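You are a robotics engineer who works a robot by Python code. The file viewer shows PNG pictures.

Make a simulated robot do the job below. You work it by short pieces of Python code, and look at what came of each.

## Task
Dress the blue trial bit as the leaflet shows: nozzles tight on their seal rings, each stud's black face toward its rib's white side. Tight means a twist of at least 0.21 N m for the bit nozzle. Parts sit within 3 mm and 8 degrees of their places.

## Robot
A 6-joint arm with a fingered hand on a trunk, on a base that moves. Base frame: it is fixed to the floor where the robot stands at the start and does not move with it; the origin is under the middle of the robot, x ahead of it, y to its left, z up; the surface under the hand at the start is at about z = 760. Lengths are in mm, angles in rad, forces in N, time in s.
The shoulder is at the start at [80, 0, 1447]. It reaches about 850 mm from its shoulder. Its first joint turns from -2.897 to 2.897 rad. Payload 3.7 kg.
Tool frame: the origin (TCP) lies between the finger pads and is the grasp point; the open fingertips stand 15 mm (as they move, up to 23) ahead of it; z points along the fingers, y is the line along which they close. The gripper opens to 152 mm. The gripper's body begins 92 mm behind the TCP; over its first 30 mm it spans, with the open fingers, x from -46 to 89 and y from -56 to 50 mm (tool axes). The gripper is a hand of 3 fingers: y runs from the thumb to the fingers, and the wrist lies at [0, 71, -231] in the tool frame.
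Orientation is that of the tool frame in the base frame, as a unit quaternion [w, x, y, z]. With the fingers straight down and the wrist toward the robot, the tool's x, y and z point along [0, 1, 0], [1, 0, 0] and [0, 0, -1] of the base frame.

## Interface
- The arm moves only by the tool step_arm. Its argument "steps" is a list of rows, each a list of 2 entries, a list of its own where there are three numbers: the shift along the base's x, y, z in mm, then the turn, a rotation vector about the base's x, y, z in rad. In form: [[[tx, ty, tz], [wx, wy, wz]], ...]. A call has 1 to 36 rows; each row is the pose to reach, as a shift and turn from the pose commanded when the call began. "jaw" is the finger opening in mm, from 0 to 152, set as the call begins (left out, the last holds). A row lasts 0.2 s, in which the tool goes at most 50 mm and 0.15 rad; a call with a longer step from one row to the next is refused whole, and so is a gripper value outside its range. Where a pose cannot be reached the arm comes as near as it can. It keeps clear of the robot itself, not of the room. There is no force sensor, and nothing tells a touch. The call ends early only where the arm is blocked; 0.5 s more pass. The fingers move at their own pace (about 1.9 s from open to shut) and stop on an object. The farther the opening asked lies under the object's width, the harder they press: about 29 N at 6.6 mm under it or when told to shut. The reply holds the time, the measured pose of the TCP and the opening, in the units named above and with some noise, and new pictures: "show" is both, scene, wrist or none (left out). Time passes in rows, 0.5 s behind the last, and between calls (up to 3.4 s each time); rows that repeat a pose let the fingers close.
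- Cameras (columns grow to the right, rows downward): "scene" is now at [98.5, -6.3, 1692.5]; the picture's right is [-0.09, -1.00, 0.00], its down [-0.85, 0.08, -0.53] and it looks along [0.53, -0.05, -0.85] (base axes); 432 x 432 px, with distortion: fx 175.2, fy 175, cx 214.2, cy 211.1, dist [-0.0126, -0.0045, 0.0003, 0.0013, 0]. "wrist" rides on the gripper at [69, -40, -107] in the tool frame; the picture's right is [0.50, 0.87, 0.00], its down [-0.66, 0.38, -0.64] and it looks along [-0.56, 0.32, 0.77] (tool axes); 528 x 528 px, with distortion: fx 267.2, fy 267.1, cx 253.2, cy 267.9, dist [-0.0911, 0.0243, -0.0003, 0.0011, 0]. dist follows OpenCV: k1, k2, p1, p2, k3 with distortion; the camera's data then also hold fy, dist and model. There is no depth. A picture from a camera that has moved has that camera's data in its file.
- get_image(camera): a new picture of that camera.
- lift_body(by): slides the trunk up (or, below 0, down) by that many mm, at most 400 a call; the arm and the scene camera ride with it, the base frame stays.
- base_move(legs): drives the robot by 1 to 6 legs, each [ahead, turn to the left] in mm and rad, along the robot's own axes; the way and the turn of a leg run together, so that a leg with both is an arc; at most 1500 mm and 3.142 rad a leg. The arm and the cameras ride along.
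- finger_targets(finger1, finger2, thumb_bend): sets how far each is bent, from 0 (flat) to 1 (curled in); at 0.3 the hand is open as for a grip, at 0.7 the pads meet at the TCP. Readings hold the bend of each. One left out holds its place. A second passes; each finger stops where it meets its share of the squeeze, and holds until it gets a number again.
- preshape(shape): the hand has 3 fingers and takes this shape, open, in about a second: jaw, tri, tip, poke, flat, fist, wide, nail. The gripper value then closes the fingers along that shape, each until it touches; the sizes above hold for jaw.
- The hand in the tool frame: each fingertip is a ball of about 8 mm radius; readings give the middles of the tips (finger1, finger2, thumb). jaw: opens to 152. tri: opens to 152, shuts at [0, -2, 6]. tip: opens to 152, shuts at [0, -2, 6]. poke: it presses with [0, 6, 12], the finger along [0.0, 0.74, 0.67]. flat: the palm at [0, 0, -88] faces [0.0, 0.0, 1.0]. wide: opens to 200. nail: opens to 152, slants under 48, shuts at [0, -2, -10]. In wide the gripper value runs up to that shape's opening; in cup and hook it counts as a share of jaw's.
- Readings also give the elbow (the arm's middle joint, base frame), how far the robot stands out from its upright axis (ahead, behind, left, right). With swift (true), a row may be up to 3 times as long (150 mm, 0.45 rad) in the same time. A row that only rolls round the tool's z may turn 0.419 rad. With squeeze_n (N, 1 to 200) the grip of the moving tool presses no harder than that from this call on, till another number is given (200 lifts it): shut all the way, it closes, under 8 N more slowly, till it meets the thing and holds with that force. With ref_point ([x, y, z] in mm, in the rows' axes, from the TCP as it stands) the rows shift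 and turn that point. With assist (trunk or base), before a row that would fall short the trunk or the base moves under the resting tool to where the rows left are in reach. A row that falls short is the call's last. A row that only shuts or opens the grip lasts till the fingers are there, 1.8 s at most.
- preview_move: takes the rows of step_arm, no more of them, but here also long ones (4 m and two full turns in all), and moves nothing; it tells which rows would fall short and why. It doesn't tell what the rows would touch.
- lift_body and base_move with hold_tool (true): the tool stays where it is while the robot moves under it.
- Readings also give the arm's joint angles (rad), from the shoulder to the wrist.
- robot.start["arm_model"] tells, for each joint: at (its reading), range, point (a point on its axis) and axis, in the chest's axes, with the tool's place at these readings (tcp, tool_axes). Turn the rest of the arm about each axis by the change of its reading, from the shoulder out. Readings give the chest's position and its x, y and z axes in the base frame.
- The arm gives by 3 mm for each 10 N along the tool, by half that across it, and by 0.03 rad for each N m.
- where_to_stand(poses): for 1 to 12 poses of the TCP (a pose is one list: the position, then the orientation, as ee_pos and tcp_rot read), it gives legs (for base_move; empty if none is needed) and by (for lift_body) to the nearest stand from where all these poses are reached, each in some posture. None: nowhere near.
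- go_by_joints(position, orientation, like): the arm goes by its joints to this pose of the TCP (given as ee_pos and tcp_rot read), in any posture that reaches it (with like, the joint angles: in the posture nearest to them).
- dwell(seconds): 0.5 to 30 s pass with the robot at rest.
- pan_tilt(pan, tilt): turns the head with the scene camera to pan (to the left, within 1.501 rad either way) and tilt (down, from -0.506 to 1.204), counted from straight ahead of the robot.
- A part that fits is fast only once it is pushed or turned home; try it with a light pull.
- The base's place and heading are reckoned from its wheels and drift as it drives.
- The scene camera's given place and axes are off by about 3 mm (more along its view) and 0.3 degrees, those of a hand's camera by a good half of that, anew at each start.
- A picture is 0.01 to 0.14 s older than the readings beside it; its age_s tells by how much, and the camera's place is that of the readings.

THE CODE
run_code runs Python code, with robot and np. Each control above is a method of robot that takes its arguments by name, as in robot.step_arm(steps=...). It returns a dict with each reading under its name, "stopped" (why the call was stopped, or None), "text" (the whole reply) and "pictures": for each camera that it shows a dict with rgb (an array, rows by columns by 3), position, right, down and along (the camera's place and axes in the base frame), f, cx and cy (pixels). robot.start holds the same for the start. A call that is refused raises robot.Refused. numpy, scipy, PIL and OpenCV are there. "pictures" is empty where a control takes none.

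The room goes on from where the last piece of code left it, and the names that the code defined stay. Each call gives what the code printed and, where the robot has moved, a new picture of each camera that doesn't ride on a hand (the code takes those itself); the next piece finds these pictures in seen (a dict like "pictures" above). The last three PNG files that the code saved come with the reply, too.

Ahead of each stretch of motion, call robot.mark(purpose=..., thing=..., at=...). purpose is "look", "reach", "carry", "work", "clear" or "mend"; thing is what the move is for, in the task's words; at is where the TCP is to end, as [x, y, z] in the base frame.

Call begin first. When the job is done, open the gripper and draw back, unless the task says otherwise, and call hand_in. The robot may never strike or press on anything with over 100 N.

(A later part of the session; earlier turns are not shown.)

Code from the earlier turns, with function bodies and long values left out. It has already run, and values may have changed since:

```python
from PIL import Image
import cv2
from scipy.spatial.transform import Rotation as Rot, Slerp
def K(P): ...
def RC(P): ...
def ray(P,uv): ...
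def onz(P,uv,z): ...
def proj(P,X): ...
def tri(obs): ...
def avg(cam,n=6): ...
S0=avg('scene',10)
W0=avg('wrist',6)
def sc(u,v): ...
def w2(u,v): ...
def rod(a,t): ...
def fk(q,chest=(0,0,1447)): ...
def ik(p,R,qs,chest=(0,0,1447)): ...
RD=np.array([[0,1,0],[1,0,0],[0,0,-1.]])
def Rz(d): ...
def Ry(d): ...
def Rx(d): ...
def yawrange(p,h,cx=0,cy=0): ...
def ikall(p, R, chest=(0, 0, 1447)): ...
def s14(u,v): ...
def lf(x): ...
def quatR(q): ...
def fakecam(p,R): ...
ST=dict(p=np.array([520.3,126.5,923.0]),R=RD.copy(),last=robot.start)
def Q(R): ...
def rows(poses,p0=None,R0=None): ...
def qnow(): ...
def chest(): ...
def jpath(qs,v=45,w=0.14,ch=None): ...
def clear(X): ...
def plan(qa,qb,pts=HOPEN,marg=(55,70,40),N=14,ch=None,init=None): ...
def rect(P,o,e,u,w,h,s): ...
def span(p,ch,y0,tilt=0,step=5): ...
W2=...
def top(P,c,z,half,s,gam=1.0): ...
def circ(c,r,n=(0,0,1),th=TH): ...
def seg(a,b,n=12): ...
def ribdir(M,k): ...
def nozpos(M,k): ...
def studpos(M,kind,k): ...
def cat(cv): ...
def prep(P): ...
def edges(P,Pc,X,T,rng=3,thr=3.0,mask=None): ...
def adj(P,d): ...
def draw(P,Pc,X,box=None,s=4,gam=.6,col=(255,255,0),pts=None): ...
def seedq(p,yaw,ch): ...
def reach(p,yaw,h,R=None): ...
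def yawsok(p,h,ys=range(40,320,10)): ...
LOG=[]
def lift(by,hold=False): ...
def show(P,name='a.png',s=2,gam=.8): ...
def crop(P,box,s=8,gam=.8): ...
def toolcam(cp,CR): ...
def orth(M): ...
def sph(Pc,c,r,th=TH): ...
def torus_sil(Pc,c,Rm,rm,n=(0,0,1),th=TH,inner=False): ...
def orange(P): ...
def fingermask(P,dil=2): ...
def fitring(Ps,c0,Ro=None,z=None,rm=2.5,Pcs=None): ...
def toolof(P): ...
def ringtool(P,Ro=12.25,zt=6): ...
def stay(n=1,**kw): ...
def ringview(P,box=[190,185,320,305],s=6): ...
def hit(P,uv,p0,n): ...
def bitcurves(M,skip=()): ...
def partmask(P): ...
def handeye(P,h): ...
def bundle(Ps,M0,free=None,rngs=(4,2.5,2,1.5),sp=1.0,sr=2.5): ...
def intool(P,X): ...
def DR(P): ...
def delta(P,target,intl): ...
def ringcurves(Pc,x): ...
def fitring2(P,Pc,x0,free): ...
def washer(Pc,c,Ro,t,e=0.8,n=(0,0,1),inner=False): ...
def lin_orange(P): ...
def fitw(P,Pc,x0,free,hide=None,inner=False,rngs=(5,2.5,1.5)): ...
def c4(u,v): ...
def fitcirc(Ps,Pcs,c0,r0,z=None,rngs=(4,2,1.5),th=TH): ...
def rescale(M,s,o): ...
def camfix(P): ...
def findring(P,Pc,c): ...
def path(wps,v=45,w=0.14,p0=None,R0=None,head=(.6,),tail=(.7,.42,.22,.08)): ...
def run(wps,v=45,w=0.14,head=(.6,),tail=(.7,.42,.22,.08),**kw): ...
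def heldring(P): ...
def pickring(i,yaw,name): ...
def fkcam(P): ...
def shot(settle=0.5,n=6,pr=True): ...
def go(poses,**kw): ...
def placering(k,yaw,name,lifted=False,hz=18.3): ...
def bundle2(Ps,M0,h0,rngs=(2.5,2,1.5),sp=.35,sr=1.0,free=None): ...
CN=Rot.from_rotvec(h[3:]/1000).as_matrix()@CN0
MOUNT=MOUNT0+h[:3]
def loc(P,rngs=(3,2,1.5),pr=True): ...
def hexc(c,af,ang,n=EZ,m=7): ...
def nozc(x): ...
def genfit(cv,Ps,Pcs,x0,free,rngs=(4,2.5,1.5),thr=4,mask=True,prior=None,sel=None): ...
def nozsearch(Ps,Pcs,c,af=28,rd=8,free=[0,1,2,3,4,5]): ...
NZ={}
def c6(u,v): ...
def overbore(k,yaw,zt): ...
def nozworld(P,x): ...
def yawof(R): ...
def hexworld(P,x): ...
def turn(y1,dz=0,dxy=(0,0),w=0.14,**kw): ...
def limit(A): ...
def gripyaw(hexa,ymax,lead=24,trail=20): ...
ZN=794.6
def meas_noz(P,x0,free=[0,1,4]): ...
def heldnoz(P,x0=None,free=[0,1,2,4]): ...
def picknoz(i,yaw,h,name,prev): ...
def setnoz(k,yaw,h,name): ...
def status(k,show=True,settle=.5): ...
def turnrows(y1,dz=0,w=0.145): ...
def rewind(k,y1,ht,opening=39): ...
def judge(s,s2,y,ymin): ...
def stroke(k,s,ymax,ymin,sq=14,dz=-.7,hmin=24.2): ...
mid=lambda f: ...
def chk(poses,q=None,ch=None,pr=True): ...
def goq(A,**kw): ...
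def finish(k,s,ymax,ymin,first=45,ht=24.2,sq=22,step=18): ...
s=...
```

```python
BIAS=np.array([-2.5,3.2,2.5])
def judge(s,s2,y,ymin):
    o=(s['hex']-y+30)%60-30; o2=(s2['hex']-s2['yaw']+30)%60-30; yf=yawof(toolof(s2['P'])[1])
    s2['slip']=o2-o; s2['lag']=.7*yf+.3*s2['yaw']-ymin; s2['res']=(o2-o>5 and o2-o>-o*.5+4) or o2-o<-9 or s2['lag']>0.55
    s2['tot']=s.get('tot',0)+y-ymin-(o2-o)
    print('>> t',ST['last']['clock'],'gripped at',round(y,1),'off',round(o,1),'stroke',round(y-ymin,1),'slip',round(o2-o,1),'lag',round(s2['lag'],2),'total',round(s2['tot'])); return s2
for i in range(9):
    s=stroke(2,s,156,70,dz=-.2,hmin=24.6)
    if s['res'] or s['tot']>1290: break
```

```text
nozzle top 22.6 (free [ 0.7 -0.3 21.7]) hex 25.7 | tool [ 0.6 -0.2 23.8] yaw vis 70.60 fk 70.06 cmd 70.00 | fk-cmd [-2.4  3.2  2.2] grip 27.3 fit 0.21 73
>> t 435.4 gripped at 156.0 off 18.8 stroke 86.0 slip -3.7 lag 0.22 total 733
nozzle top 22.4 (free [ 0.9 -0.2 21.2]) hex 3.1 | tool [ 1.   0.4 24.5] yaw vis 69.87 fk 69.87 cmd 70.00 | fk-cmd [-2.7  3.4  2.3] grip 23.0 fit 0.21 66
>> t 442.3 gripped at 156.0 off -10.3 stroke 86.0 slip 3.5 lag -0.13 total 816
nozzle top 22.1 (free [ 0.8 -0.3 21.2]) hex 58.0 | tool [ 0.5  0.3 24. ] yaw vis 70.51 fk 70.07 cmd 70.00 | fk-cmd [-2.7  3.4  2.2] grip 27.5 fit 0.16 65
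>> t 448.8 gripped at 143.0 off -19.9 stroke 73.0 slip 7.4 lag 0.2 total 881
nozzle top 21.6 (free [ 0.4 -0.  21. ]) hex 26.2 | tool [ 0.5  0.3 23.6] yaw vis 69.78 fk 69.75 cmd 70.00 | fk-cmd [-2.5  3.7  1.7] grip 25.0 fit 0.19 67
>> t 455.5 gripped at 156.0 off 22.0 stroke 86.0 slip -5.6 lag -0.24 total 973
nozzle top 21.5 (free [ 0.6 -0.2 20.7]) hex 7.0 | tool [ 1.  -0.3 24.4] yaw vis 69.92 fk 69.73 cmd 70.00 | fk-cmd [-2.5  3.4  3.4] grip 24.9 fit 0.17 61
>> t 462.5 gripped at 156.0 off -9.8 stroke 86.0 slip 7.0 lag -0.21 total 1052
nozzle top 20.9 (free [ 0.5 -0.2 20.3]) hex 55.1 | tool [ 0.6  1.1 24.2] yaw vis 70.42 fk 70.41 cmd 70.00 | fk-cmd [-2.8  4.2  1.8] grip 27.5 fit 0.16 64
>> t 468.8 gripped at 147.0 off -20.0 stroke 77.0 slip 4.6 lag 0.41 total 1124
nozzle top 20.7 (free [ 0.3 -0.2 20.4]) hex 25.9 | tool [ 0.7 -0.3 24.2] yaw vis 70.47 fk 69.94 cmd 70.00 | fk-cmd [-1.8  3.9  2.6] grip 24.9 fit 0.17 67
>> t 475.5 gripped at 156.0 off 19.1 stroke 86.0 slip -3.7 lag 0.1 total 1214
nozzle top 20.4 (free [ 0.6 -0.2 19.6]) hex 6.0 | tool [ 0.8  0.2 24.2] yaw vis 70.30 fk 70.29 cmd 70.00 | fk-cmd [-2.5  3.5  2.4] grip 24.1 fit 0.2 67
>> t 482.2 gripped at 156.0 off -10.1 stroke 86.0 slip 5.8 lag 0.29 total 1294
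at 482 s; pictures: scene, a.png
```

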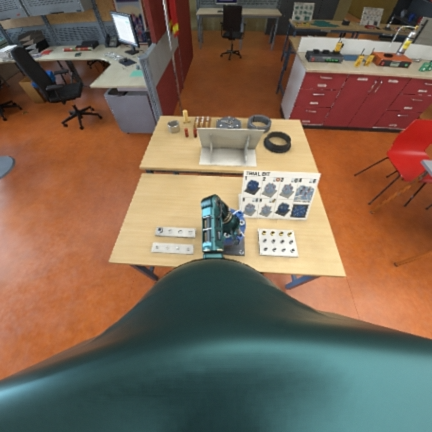

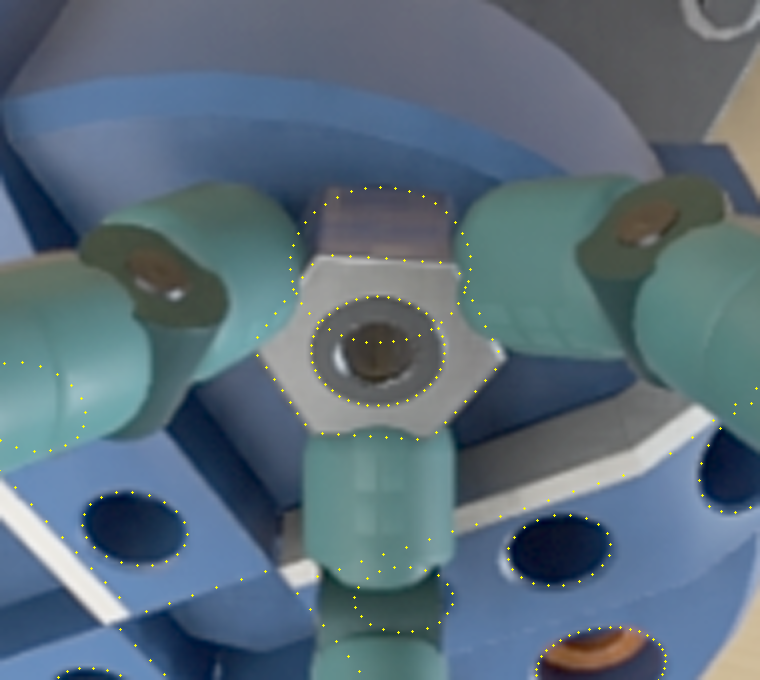

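```python
def finish(k,s,ymax,ymin,first=45,ht=24.2,sq=22,step=15,goal=0.8):
    y=gripyaw(s['hex'],ymax,lead=18,trail=14); rewind(k,y,ht); y1=max(ymin,y-first)
    goq([(ST['p'],ST['R'])]+turnrows(y1,0),jaw=0,squeeze_n=sq)
    while True:
        s=judge(s,status(k,settle=0),y,y1)
        if s['lag']>goal or y1<=ymin: return s
        y=y1; y1=max(ymin,y1-step); goq(turnrows(y1,0,w=.1))
s=stroke(2,s,156,70,dz=0,hmin=24.4)
if not s['res']: s=finish(2,s,156,70,first=max(20,1425-s['tot']))
```

```text
nozzle top 20.2 (free [ 0.9 -0.2 19. ]) hex 57.7 | tool [ 0.4  0.1 23.7] yaw vis 69.65 fk 69.62 cmd 70.00 | fk-cmd [-2.4  3.1  2.6] grip 26.3 fit 0.18 65
>> t 488.5 gripped at 145.0 off -19.0 stroke 75.0 slip 7.0 lag -0.37 total 1362
nozzle top 19.8 (free [ 0.5 -0.2 19.3]) hex 4.7 | tool [ 1.2  0.2 22.9] yaw vis 70.27 fk 70.12 cmd 70.00 | fk-cmd [-1.9  3.2  1.7] grip 25.5 fit 0.18 64
>> t 493.9 gripped at 131.0 off -13.3 stroke 61.0 slip 7.8 lag 0.17 total 1415
at 494 s; pictures: scene, a.png
```

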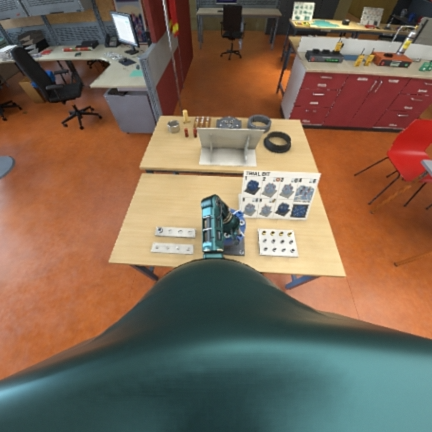

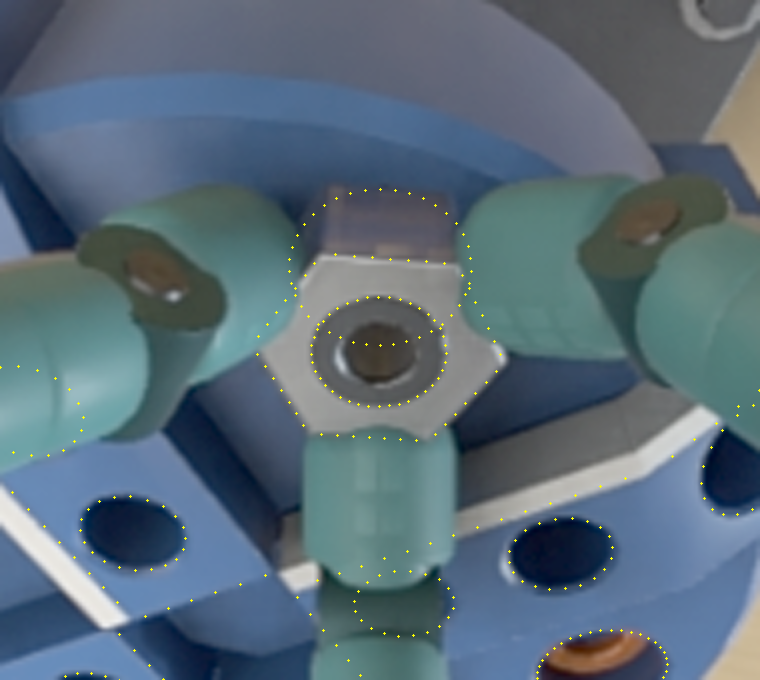

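```python
s=finish(2,s,134,70,first=28,ht=24.5,sq=24,step=11)
```

```text
nozzle top 20.0 (free [ 0.4  0.2 19.3]) hex 43.1 | tool [ 0.6  0.9 24.4] yaw vis 106.87 fk 106.52 cmd 106.00 | fk-cmd [-3.4  3.6  2.1] grip 25.2 fit 0.22 60
>> t 499.4 gripped at 134.0 off -9.3 stroke 28.0 slip 5.5 lag 0.63 total 1438
nozzle top 19.6 (free [ 0.6 -0.  18.9]) hex 35.9 | tool [ 0.6  0.4 24.3] yaw vis 96.22 fk 95.93 cmd 95.00 | fk-cmd [-2.2  3.4  2.5] grip 25.1 fit 0.19 59
>> t 500.6 gripped at 106.0 off -2.9 stroke 11.0 slip 2.6 lag 1.02 total 1446
at 501 s; pictures: scene, a.png
```

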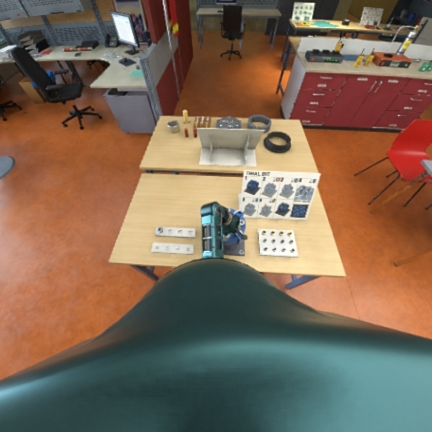

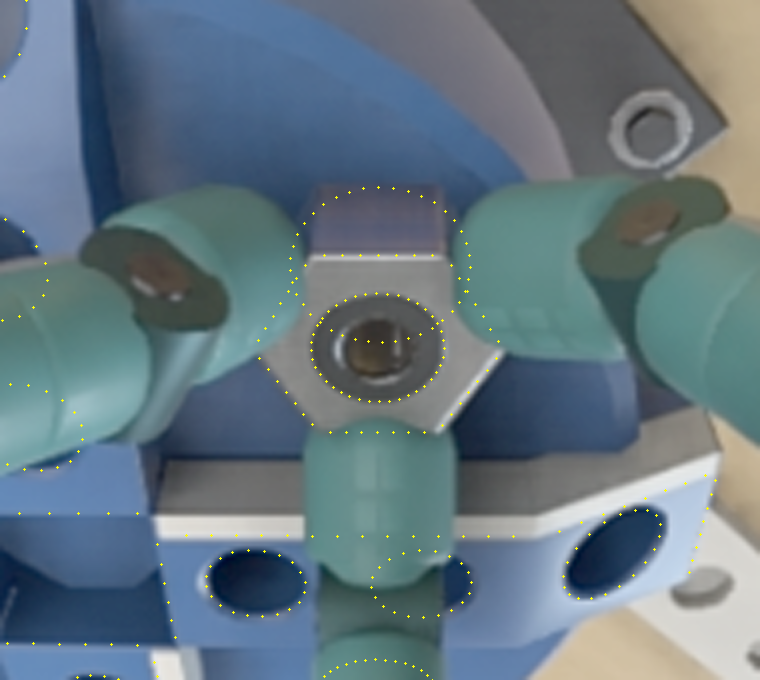

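```python
def picknoz(i,yaw,h,name,prev):
    c=np.r_[NZ[i][:2],ZN]; R=Rz(yaw)@RD; p=ST['p'].copy(); by=h-ST['last']['chest position'][2]; pre=c-BIAS+[0,0,3+28-by]; Rm=Slerp([0,1],Rot.from_matrix([ST['R'],R]))
    A=[(p+[0,0,2.5],ST['R'])]+path([(p+[0,0,30],ST['R']),([p[0]+(pre[0]-p[0])*.4,max(p[1]+50,40),max(992,pre[2]+5)],Rm(.4).as_matrix()),(pre,R)],p0=p+[0,0,2.5],head=(.2,.5))
    robot.mark(purpose='reach',thing=name,at=(c+[0,0,3]).round().tolist())
    goq(A,jaw=32); lift(round(by,1))
    P=shot(); P['d']=np.zeros(6); x,e,n=meas_noz(P,np.r_[c,28,NZ[i][4]]); d=delta(P,x[:3],[0,0,3.5]); print(x[:5],e,n,'move',d); assert n>45 and np.linalg.norm(d[:2])<8
    run([(ST['p']+[d[0],d[1],d[2]*.5],R),(ST['p']+d,R)],v=10,tail=(.6,.25),jaw=41)
    P=shot(0); P['d']=np.zeros(6); x,e,n=meas_noz(P,x); d=delta(P,x[:3],[0,0,3]); print(x[:5],e,n,'left',d)
    if np.linalg.norm(d[:2])>2.5 or abs(d[2])>1.8: go([(ST['p']+d*.8,R)],jaw=36)
    stay(1,jaw=0,squeeze_n=12); P2=shot(0)
    Image.fromarray(np.hstack([draw(P,P,nozc(x)[0],box=[185,180,325,320],s=5,gam=.8),crop(P2,[185,180,325,320],5)])).save('a.png')
print(reach([586.5,278,797],195,1315),reach([586.5,278,985],195,1477))
picknoz(0,195,1315,'nozzle 4','nozzle 3')
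```

```text
(np.True_, array([-0.537,  0.721,  0.777, -0.238, -0.832, -2.767])) (np.True_, array([-0.537,  0.701,  0.914, -0.217, -0.947, -2.801]))
t 507.2 lift: chest 1478.6 -> 1316.2 pos [586.7, 279.6, 825.4] err [-2.4  4.9  2.3] None
shot 114 fk [587.8 279.3 826.7] fk-cmd [-1.2  4.6  3.6] grip 33.2 tips [[20.2, 11.8, 5.5], [-20.6, 12.3, 5.3], [-0.7, -22.9, 5.9]]
[584.999 277.427 794.6    28.05   20.983] 0.24 64 move [ -2.853  -1.871 -28.573]
t 509.0 fk [583.5 276.7 798.1] err [-2.7  3.8  3.5] [-0.1 -0.2 -0. ] grip 41.3 q [-0.54  0.7   0.81 -0.24 -0.85 -2.77] h 1316.2 
shot 115 fk [583.5 276.7 798.1] fk-cmd [-2.7  3.8  3.5] grip 41.3 tips [[24.9, 13.8, 5.2], [-25.5, 14.2, 6.1], [0.1, -29.4, 6.9]]
[584.107 277.471 794.6    28.05   21.622] 0.31 66 left [ 0.58   0.814 -0.462]
t 510.5 fk [583.1 276.5 797. ] err [-3.1  3.6  2.4] [-0.2 -0.1  0. ] grip 24.0 q [-0.54  0.7   0.81 -0.24 -0.84 -2.77] h 1316.2 
shot 116 fk [583.1 276.5 797. ] fk-cmd [-3.1  3.6  2.4] grip 24.0 tips [[17.4, 10.1, 6.5], [-17.1, 9.1, 6.0], [1.1, -20.9, 6.0]]
at 511 s; pictures: scene, a.png
```

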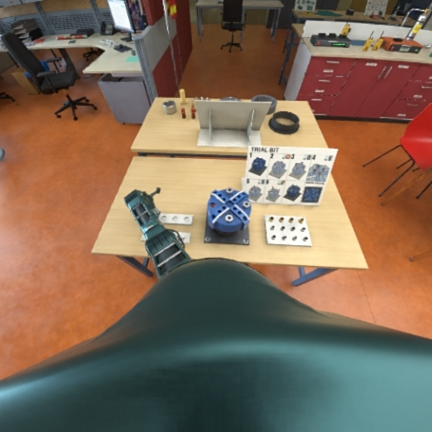

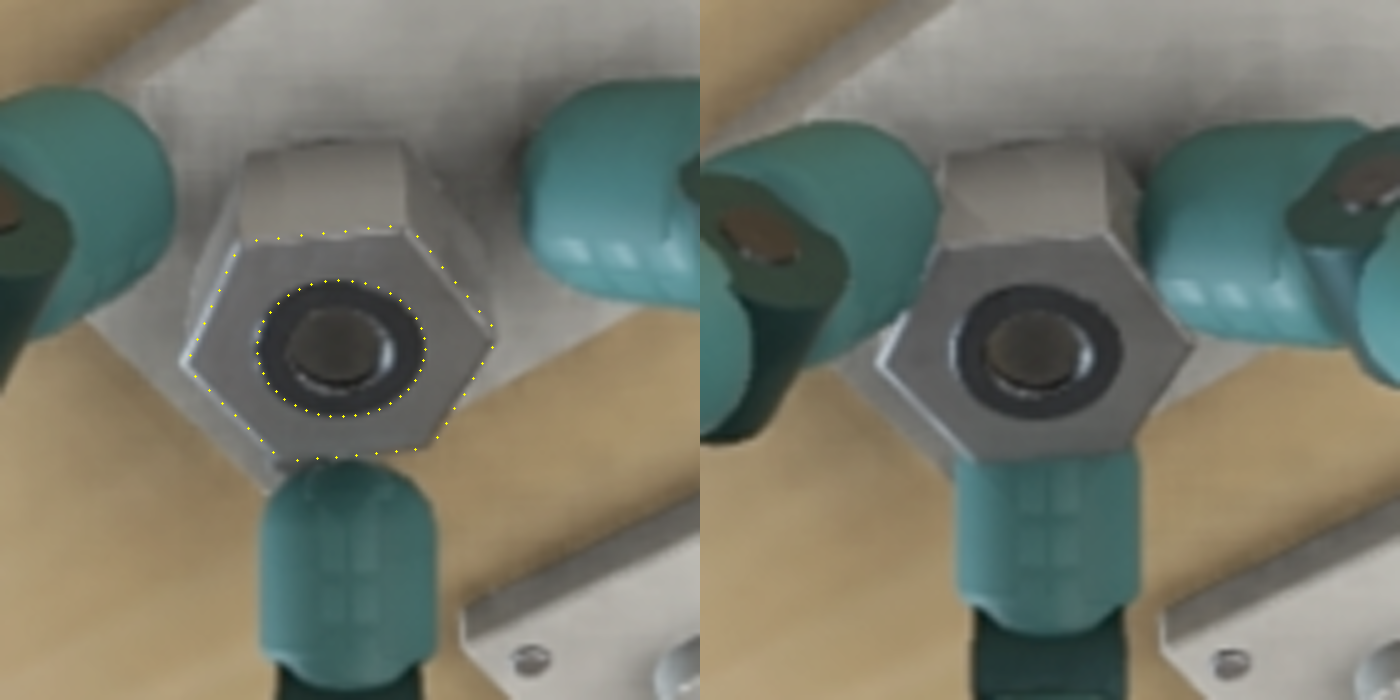

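```python
BIAS=np.array([-2.8,3.7,2.8]); s=setnoz(1,165,1479,'nozzle 4'); print(toolof(LOG[-2])[0]-LOG[-2]['cmd'])
```

```text
t 512.7 lift: chest 1316.2 -> 1477.4 pos [584.9, 278.7, 958.2] err [-1.3  5.8  0.9] None
model 0.7 0.0 every row is in reach
fingertips at the last pose, as now bent (base frame): [[513.0, -48.0, 965.0], [521.0, -17.0, 965.0], [546.0, -40.0, 965.0]]
t 515.5 fk [525.4 -35.7 970.9] err [-2.9  3.6  2.3] [-0.1 -0.1 -0.2] grip 24.1 q [ 0.04  0.25  1.64 -0.15 -1.21 -2.92] h 1475.0 
shot 117 fk [525.4 -35.7 970.9] fk-cmd [-2.9  3.6  2.3] grip 24.1 tips [[16.0, 9.8, 6.4], [-17.1, 9.1, 6.0], [1.1, -20.9, 6.0]]
loc [ 0.09  0.28  0.78 -0.06 -0.17 -1.29] med 0.27 inl 225 / 262
held [ 0.107 -1.826  1.319 28.05  25.401] 0.21 63
tilt [-1.386  2.802]
move [ -1.834   0.425 -13.538]
t 517.7 fk [523.6 -35.7 958. ] err [-2.8  3.1  2.9] [-0.1 -0.  -0.2] grip 24.4 q [ 0.04  0.24  1.61 -0.16 -1.16 -2.91] h 1475.1 
nozzle top 25.5 (free [ 0.  -0.  25.5]) hex 51.0 | tool [-1.4  0.1 26.9] yaw vis 164.76 fk 164.83 cmd 165.00 | fk-cmd [-2.8  3.1  2.9] grip 24.4 fit 0.22 65
[-2.913  3.56   2.285]
at 518 s; pictures: scene, a.png
```

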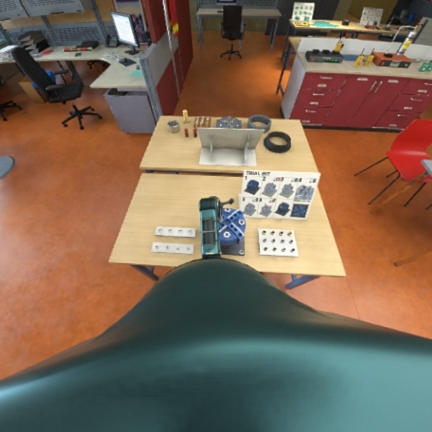

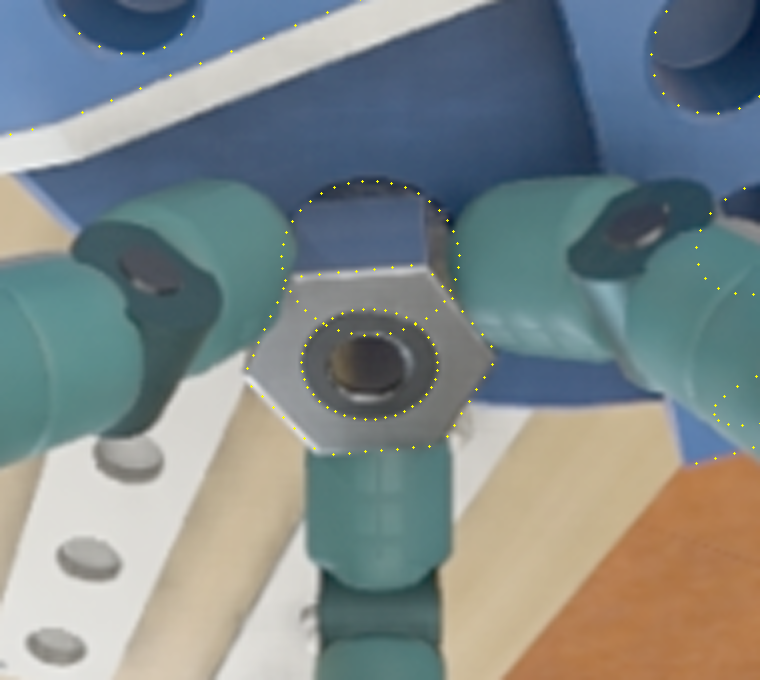

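```python
BIAS=np.array([-2.6,3.4,2.7])
robot.mark(purpose='work',thing='nozzle 4',at=ST['p'].round().tolist())
off=np.array([0.1,-1.5,0]); c=ST['p']+ST['R']@off
A=[(p-R@off+ST['R']@off,R) for p,R in turnrows(64,-.8)]
goq(A); s=judge(s,status(1,settle=0),165,64)
for i in range(7):
    s=stroke(1,s,166,64,dz=-.4,hmin=24.6)
    if s['res'] or s['top']<20.65: break
```

```text
nozzle top 25.8 (free [ 0.3 -0.1 25.4]) hex 8.1 | tool [ 0.6  1.2 27. ] yaw vis 64.11 fk 64.13 cmd 64.00 | fk-cmd [-1.6  3.2  3.8] grip 24.5 fit 0.13 68
>> t 521.5 gripped at 165 off 6.0 stroke 101 slip -2.0 lag 0.13 total 103
nozzle top 25.3 (free [ 0.4 -0.2 24.8]) hex 21.3 | tool [ 0.4  0.  26.7] yaw vis 64.20 fk 63.86 cmd 64.00 | fk-cmd [-2.4  3.5  1.6] grip 28.0 fit 0.15 69
>> t 529.2 gripped at 166.0 off 22.1 stroke 102.0 slip -4.9 lag -0.04 total 210
nozzle top 24.9 (free [ 0.5 -0.2 24.3]) hex 50.9 | tool [ 0.4 -0.5 26. ] yaw vis 63.92 fk 63.87 cmd 64.00 | fk-cmd [-2.1  2.9  1.6] grip 26.0 fit 0.19 69
>> t 536.5 gripped at 161.0 off -19.7 stroke 97.0 slip 6.7 lag -0.12 total 300
nozzle top 24.5 (free [ 0.5 -0.2 23.9]) hex 8.1 | tool [-0.4 -0.2 26.4] yaw vis 64.36 fk 63.89 cmd 64.00 | fk-cmd [-3.5  3.4  2.1] grip 23.8 fit 0.14 68
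>> t 544.2 gripped at 166.0 off 4.9 stroke 102.0 slip -1.2 lag 0.03 total 403
nozzle top 24.0 (free [ 0.3 -0.2 23.6]) hex 21.6 | tool [ 0.5 -0.3 25.2] yaw vis 64.32 fk 63.98 cmd 64.00 | fk-cmd [-1.8  3.   2.3] grip 28.3 fit 0.18 68
>> t 551.5 gripped at 166.0 off 22.1 stroke 102.0 slip -4.8 lag 0.08 total 510
nozzle top 23.6 (free [ 0.8 -0.2 22.6]) hex 50.6 | tool [ 0.5 -0.9 25.1] yaw vis 63.92 fk 63.96 cmd 64.00 | fk-cmd [-3.2  2.5  1.9] grip 27.6 fit 0.22 69
>> t 558.9 gripped at 161.0 off -19.4 stroke 97.0 slip 6.1 lag -0.05 total 601
nozzle top 23.1 (free [ 0.3 -0.1 22.7]) hex 8.5 | tool [-0.6 -0.7 24.8] yaw vis 64.01 fk 64.03 cmd 64.00 | fk-cmd [-2.9  2.8  1.9] grip 23.3 fit 0.14 69
>> t 567.1 gripped at 166.0 off 4.6 stroke 102.0 slip -0.2 lag 0.02 total 703
nozzle top 22.7 (free [ 0.2 -0.2 22.4]) hex 21.6 | tool [-0.1 -0.2 23.9] yaw vis 64.21 fk 63.89 cmd 64.00 | fk-cmd [-3.6  2.1  1.3] grip 27.9 fit 0.15 67
>> t 574.9 gripped at 166.0 off 22.5 stroke 102.0 slip -5.1 lag -0.01 total 810
at 575 s; pictures: scene, a.png
```

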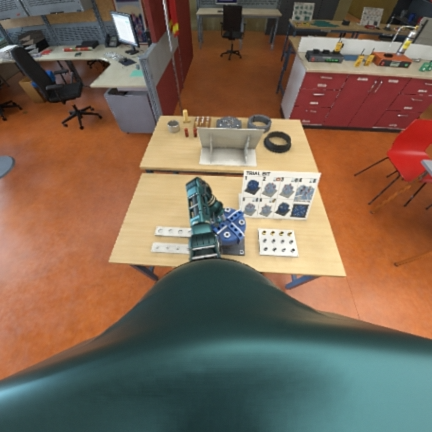

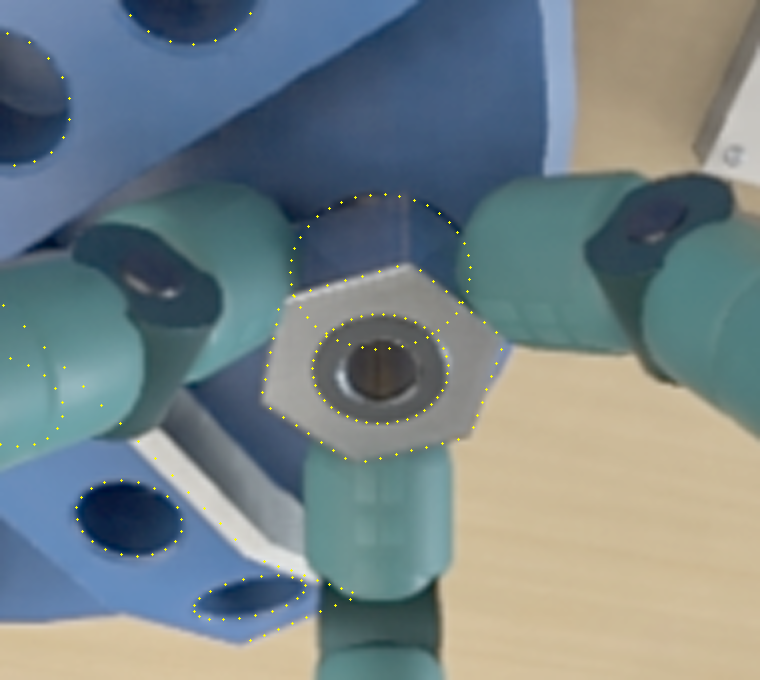

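```python
BIAS=np.array([-2.7,3.0,2.2])
for i in range(7):
    s=stroke(1,s,166,64,dz=-.1,hmin=24.5)
    if s['res'] or s['tot']>1370: break
```

```text
nozzle top 22.4 (free [ 0.4 -0.2 21.8]) hex 50.4 | tool [ 0.2 -0.5 23.5] yaw vis 64.34 fk 64.00 cmd 64.00 | fk-cmd [-3.3  2.7  0.4] grip 24.2 fit 0.18 65
>> t 582.1 gripped at 161.0 off -19.4 stroke 97.0 slip 5.5 lag 0.11 total 902
nozzle top 22.0 (free [ 0.2 -0.1 21.8]) hex 9.8 | tool [ 0.8 -0.5 25.2] yaw vis 63.71 fk 63.74 cmd 64.00 | fk-cmd [-2.9  2.3  2.3] grip 23.4 fit 0.2 62
>> t 589.5 gripped at 166.0 off 4.4 stroke 102.0 slip 1.6 lag -0.27 total 1002
nozzle top 21.4 (free [ 0.5 -0.1 20.7]) hex 22.5 | tool [ 0.4  0.2 24.2] yaw vis 64.25 fk 64.35 cmd 64.00 | fk-cmd [-3.5  3.1  1.4] grip 28.8 fit 0.18 66
>> t 597.8 gripped at 166.0 off 23.8 stroke 102.0 slip -5.6 lag 0.32 total 1110
nozzle top 21.1 (free [ 0.9 -0.2 19.9]) hex 49.3 | tool [ 0.6 -0.  24.7] yaw vis 63.98 fk 64.02 cmd 64.00 | fk-cmd [-3.2  2.8  2.3] grip 26.9 fit 0.2 69
>> t 606.0 gripped at 162.0 off -19.5 stroke 98.0 slip 4.8 lag 0.01 total 1203
nozzle top 20.7 (free [ 0.4 -0.2 20.2]) hex 8.6 | tool [ 0.9 -1.3 24.4] yaw vis 64.00 fk 63.70 cmd 64.00 | fk-cmd [-2.7  2.  -0.7] grip 23.9 fit 0.19 54
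>> t 614.2 gripped at 166.0 off 3.3 stroke 102.0 slip 1.3 lag -0.21 total 1304
nozzle top 20.0 (free [ 0.2  0.3 19.7]) hex 24.3 | tool [-0.3  0.  24.8] yaw vis 64.69 fk 64.35 cmd 64.00 | fk-cmd [-4.3  2.8  1.2] grip 27.6 fit 0.2 68
>> t 621.9 gripped at 166.0 off 22.6 stroke 102.0 slip -2.9 lag 0.45 total 1409
at 622 s; pictures: scene, a.png
```

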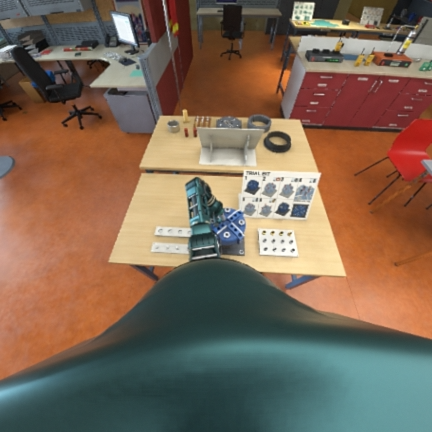

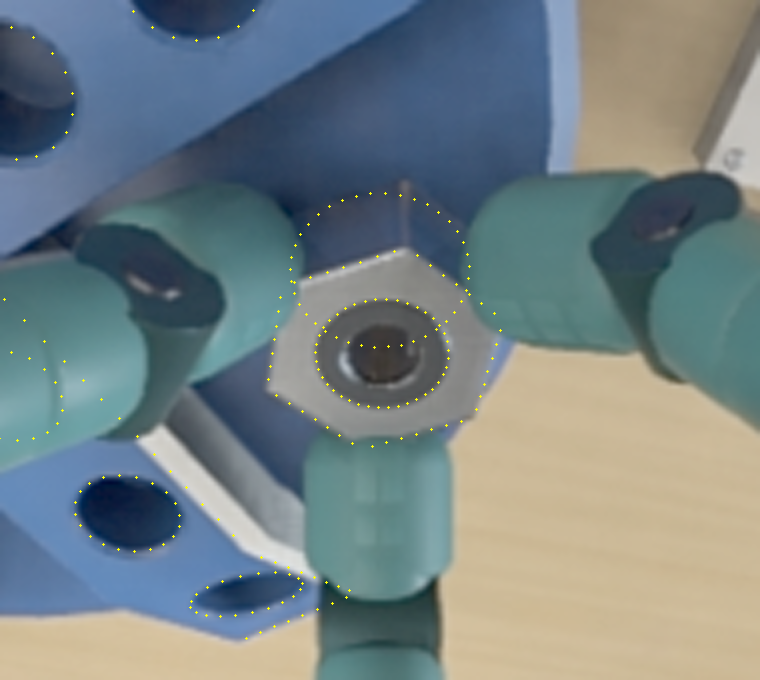

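```python
s=finish(1,s,158,64,first=35,ht=24.4,sq=24,step=14)
```

```text
nozzle top 19.9 (free [-0.1 -0.4 20.4]) hex 59.0 | tool [ 0.8  0.2 24.6] yaw vis 123.82 fk 123.57 cmd 123.00 | fk-cmd [-2.6  3.8  2.3] grip 23.8 fit 0.14 62
>> t 627.7 gripped at 158.0 off -13.7 stroke 35.0 slip 8.9 lag 0.64 total 1435
nozzle top 19.8 (free [ 0.6  0.4 18.9]) hex 46.3 | tool [ 1.   0.  24.5] yaw vis 110.01 fk 110.04 cmd 109.00 | fk-cmd [-1.7  2.7  1.1] grip 23.5 fit 0.22 54
>> t 629.0 gripped at 123.0 off -4.0 stroke 14.0 slip 0.3 lag 1.03 total 1448
at 629 s; pictures: scene, a.png
```

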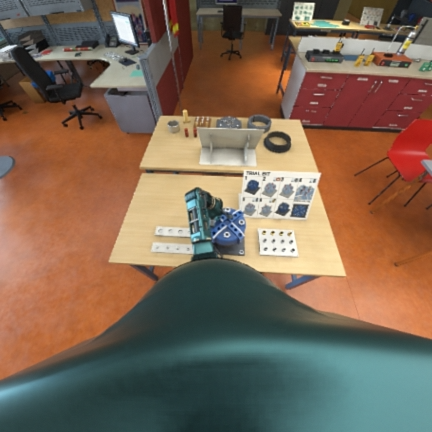

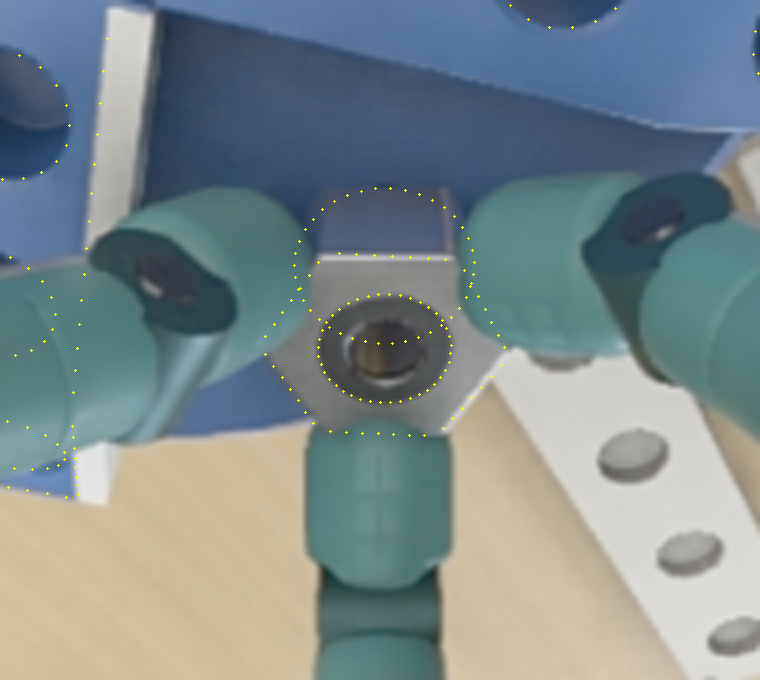

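```python
sp={'g':[(872,545),(924,546),(977,549),(1028,551)],'m':[(876,594),(929,597),(984,598),(1038,601)],'n':[(880,644),(935,646),(992,649),(1047,652)]}
SP={r+str(i):onz(S0,sc(*p),782) for r in sp for i,p in enumerate(sp[r])}
for k,v in SP.items(): print(k,v.round(),round(np.hypot(v[0]-80,v[1])))
for k in('n0','m1','n3','g0','g3'):
    print(k,[(h,yawsok(np.r_[SP[k][:2],795],h,range(0,290,10))) for h in(1360,1300,1240,1180,1120)])
Image.fromarray(np.hstack([crop(W2,(180,0,370,80),8)])).save('a.png')
```

```text
g0 [ 504. -336.  782.] 541
g1 [ 499. -385.  782.] 569
g2 [ 491. -435.  782.] 598
g3 [ 484. -482.  782.] 629
m0 [ 455. -327.  782.] 497
m1 [ 447. -376.  782.] 525
m2 [ 441. -426.  782.] 559
m3 [ 434. -475.  782.] 592
n0 [ 407. -319.  782.] 456
n1 [ 400. -368.  782.] 488
n2 [ 392. -419.  782.] 522
n3 [ 385. -467.  782.] 558
n0 [(1360, [[10, 120], [150, 260]]), (1300, [[30, 120], [150, 240]]), (1240, [[50, 120], [150, 220]]), (1180, [[60, 120], [150, 210]]), (1120, [[80, 120], [150, 190]])]
m1 [(1360, [[70, 120], [150, 200]]), (1300, [[40, 120], [150, 230]]), (1240, [[20, 120], [150, 250]]), (1180, [[40, 120], [150, 230]]), (1120, [[60, 120], [150, 210]])]
n3 [(1360, [[90, 110], [130, 160]]), (1300, [[60, 110], [140, 190]]), (1240, [[30, 110], [140, 210]]), (1180, [[20, 110], [140, 230]]), (1120, [[30, 110], [140, 210]])]
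g0 [(1360, [[90, 130], [150, 190]]), (1300, [[60, 130], [150, 220]]), (1240, [[40, 130], [160, 250]]), (1180, [[40, 130], [160, 240]]), (1120, [[60, 120], [160, 220]])]
g3 [(1360, []), (1300, []), (1240, [[110, 120], [140, 150]]), (1180, [[80, 120], [140, 180]]), (1120, [[70, 120], [140, 190]])]
at 629 s; pictures: a.png
```

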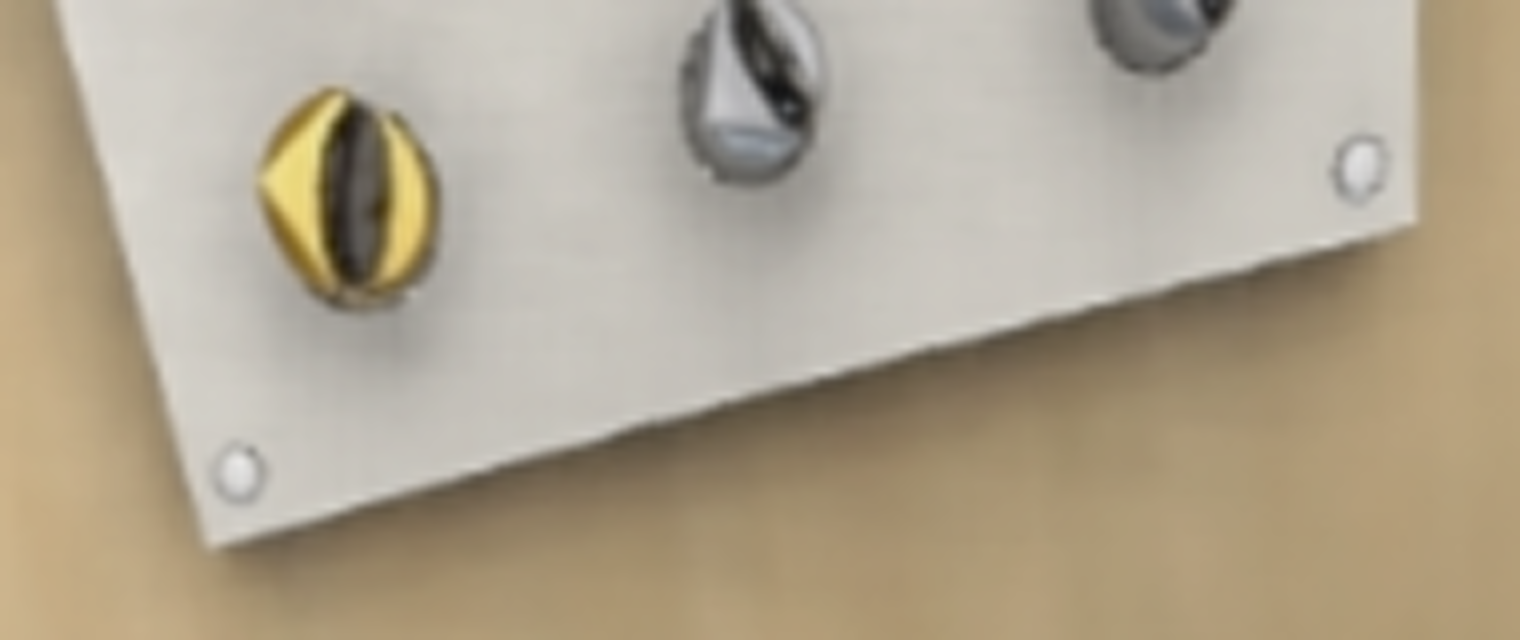

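```python
def fakecam(p,R):
    P=dict(W0); P['position']=np.array(p)+R@MOUNT; P['right'],P['down'],P['along']=(R@CN).T; return P
occ=np.zeros((528,528),np.uint8)
for poly in([(0,528),(0,215),(40,138),(112,138),(112,250),(140,405),(230,405),(236,325),(274,325),(280,405),(372,405),(398,138),(470,138),(528,230),(528,528)],): cv2.fillPoly(occ,[np.array(poly)],1)
dt=cv2.distanceTransform(1-np.pad(occ,1,constant_values=1),cv2.DIST_L2,3)[1:-1,1:-1]
SPt=np.array([np.r_[v[:2],790] for v in SP.values()]); res=[]
for yaw in(60,75,90,105,118):
  for z in(835,850,870):
    for x in range(400,490,10):
      for y in range(-460,-350,10):
        Pc=fakecam([x,y,z],Rz(yaw)@RD); uv=proj(Pc,SPt)
        if uv.min()<0 or uv.max()>527: continue
        m=dt[uv[:,1].astype(int),uv[:,0].astype(int)].min()
        if m>20: res.append((np.linalg.norm(SPt-Pc['position'],axis=1).max().round(),yaw,x,y,z,round(float(m))))
res.sort(); print(res[:12])
```

```text
[(np.float64(218.0), 60, 460, -400, 850, 21), (np.float64(224.0), 60, 480, -400, 870, 25), (np.float64(227.0), 60, 480, -410, 870, 22), (np.float64(229.0), 60, 470, -400, 870, 27), (np.float64(232.0), 60, 470, -410, 870, 24), (np.float64(234.0), 60, 460, -400, 870, 31), (np.float64(234.0), 118, 450, -400, 850, 24), (np.float64(237.0), 60, 460, -410, 870, 27), (np.float64(238.0), 60, 450, -390, 870, 21), (np.float64(239.0), 60, 450, -400, 870, 24), (np.float64(240.0), 118, 450, -410, 850, 27), (np.float64(243.0), 60, 440, -390, 870, 24)]
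at 629 s; pictures: none, as the robot has not moved
```

```python
p=ST['p'].copy(); robot.mark(purpose='clear',thing='nozzle 4',at=(p+[0,0,35]).round().tolist())
goq([(p+[0,0,z],ST['R']) for z in(3,12,26,40)],jaw=32)
robot.mark(purpose='reach',thing='grey stud (pictures of the tray on the way)',at=[450,-380,800])
R=Rz(60)@RD
run([([505,-160,1006],Rz(92)@RD),([462,-403,999],R)],jaw=150)
T1=shot(); lift(-148); T2=shot()
show(T1,'a.png'); show(T2,'b.png')
```

```text
t 633.1 fk [ 459.8 -399.  1001.8] err [-2.2  4.   2.8] [ 0.   0.1 -0.1] grip 151.9 q [ 0.68  0.82  0.75 -0.69 -1.47 -1.69] h 1475.0 
shot 135 fk [ 458.9 -398.3 1000.5] fk-cmd [-3.1  4.7  1.5] grip 151.9 tips [[71.8, 42.2, 7.0], [-71.8, 42.1, 6.5], [0.4, -83.6, 7.0]]
t 635.9 lift: chest 1475.0 -> 1330.3 pos [459.3, -397.6, 853.1] err [-2.7  5.4  2.1] None
shot 136 fk [ 458.7 -398.4  853. ] fk-cmd [-3.3  4.6  2. ] grip 151.9 tips [[71.8, 42.2, 7.0], [-71.8, 42.1, 6.5], [0.4, -83.6, 7.0]]
at 636 s; pictures: scene, a.png, b.png
```

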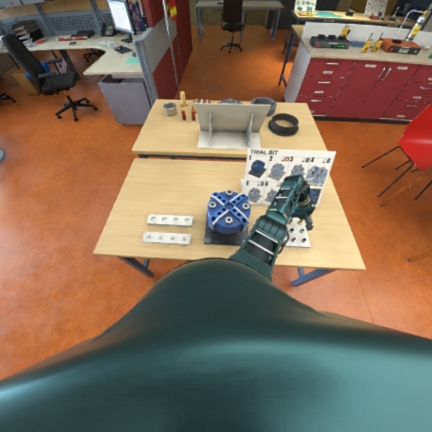

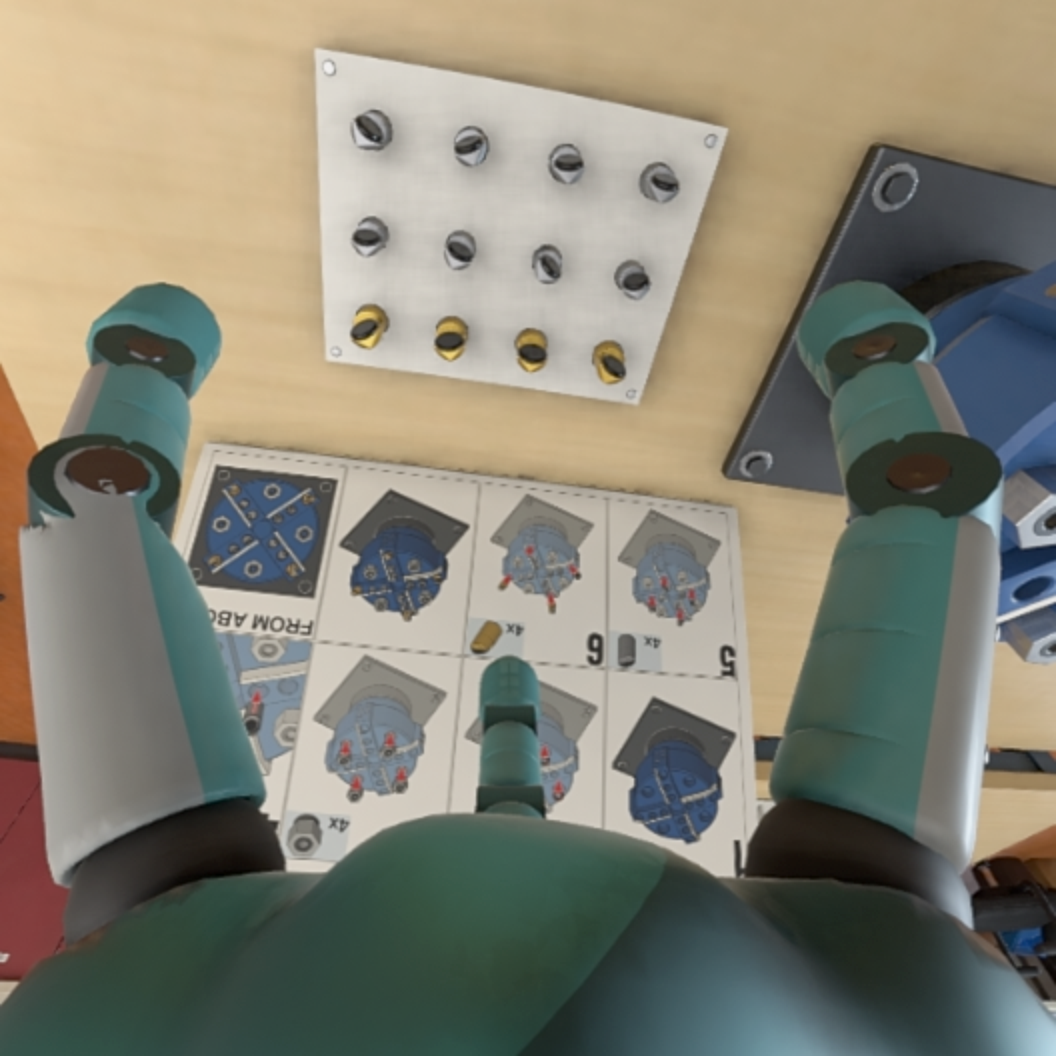

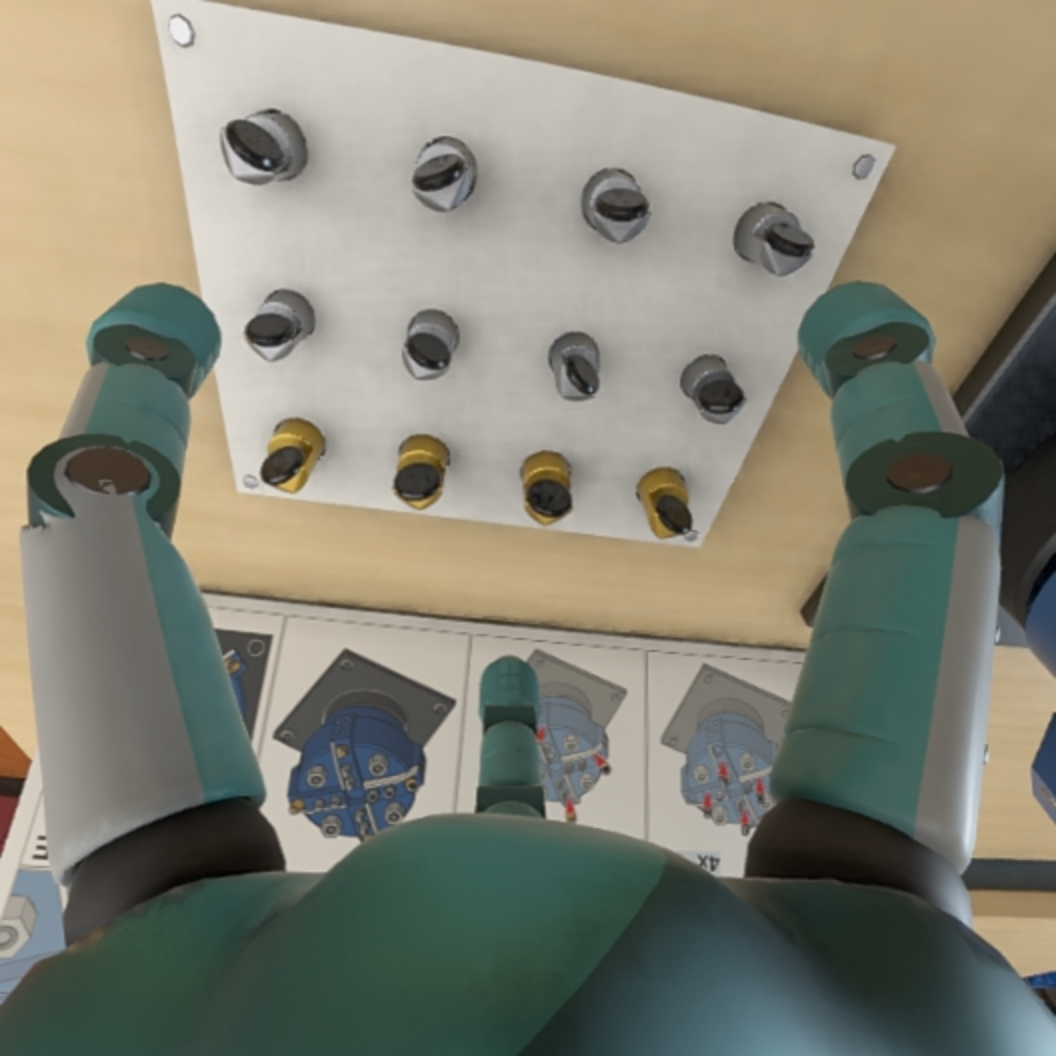

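```python
uv2=dict(n3=(264,147),n2=(444,174),n1=(616,204),n0=(774,238),m3=(280,325),m2=(430,344),m1=(574,366),m0=(713,388),g3=(293,456),g2=(421,471),g1=(546,487),g0=(666,503))
uv1=dict(n3=(371,130),n2=(471,146),n1=(566,164),n0=(660,182),m3=(370,236),m2=(460,249),m1=(547,264),m0=(632,279),g3=(369,327),g2=(450,339),g1=(531,350),g0=(609,362))
def tile(P,c,hw,s):
    M=np.array([[s,0,-(c[0]-hw)*s],[0,s,-(c[1]-hw)*s]],float); im=(255*(P['rgb']/255.)**.75).astype(np.uint8)
    return cv2.warpAffine(im,M,(int(2*hw*s),int(2*hw*s)),flags=cv2.INTER_CUBIC)
Image.fromarray(np.vstack([np.hstack([tile(T2,w2(*uv2[r+str(i)]),25,8) for i in(3,2,1,0)]) for r in'nmg'])).save('a.png')
Image.fromarray(np.vstack([np.hstack([tile(T1,w2(*uv1[r+str(i)]),14,10) for i in(3,2,1,0)]) for r in'nmg'])).save('b.png')
for a,b in(((727,128),(896,146)),((639,404),(701,546)),((326,361),(236,493)),((329,68),(181,31)),((710,141),(863,166))): print(tri([(T1,w2(*a)),(T2,w2(*b))]))
```

```text
(array([ 383.842, -285.754,  777.875]), [array([-0.065,  0.278]), array([ 0.198, -0.494])])
(array([ 540.643, -308.463,  773.603]), [array([-0.036,  0.017]), array([ 0.054, -0.021])])
(array([ 507.045, -515.01 ,  776.237]), [array([-0.248, -0.183]), array([0.398, 0.237])])
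(array([ 358.644, -484.142,  776.448]), [array([ 0.002, -0.049]), array([0.011, 0.098])])
(array([ 389.404, -292.925,  776.618]), [array([ 0.02 , -0.079]), array([-0.055,  0.136])])
at 636 s; pictures: a.png, b.png
```

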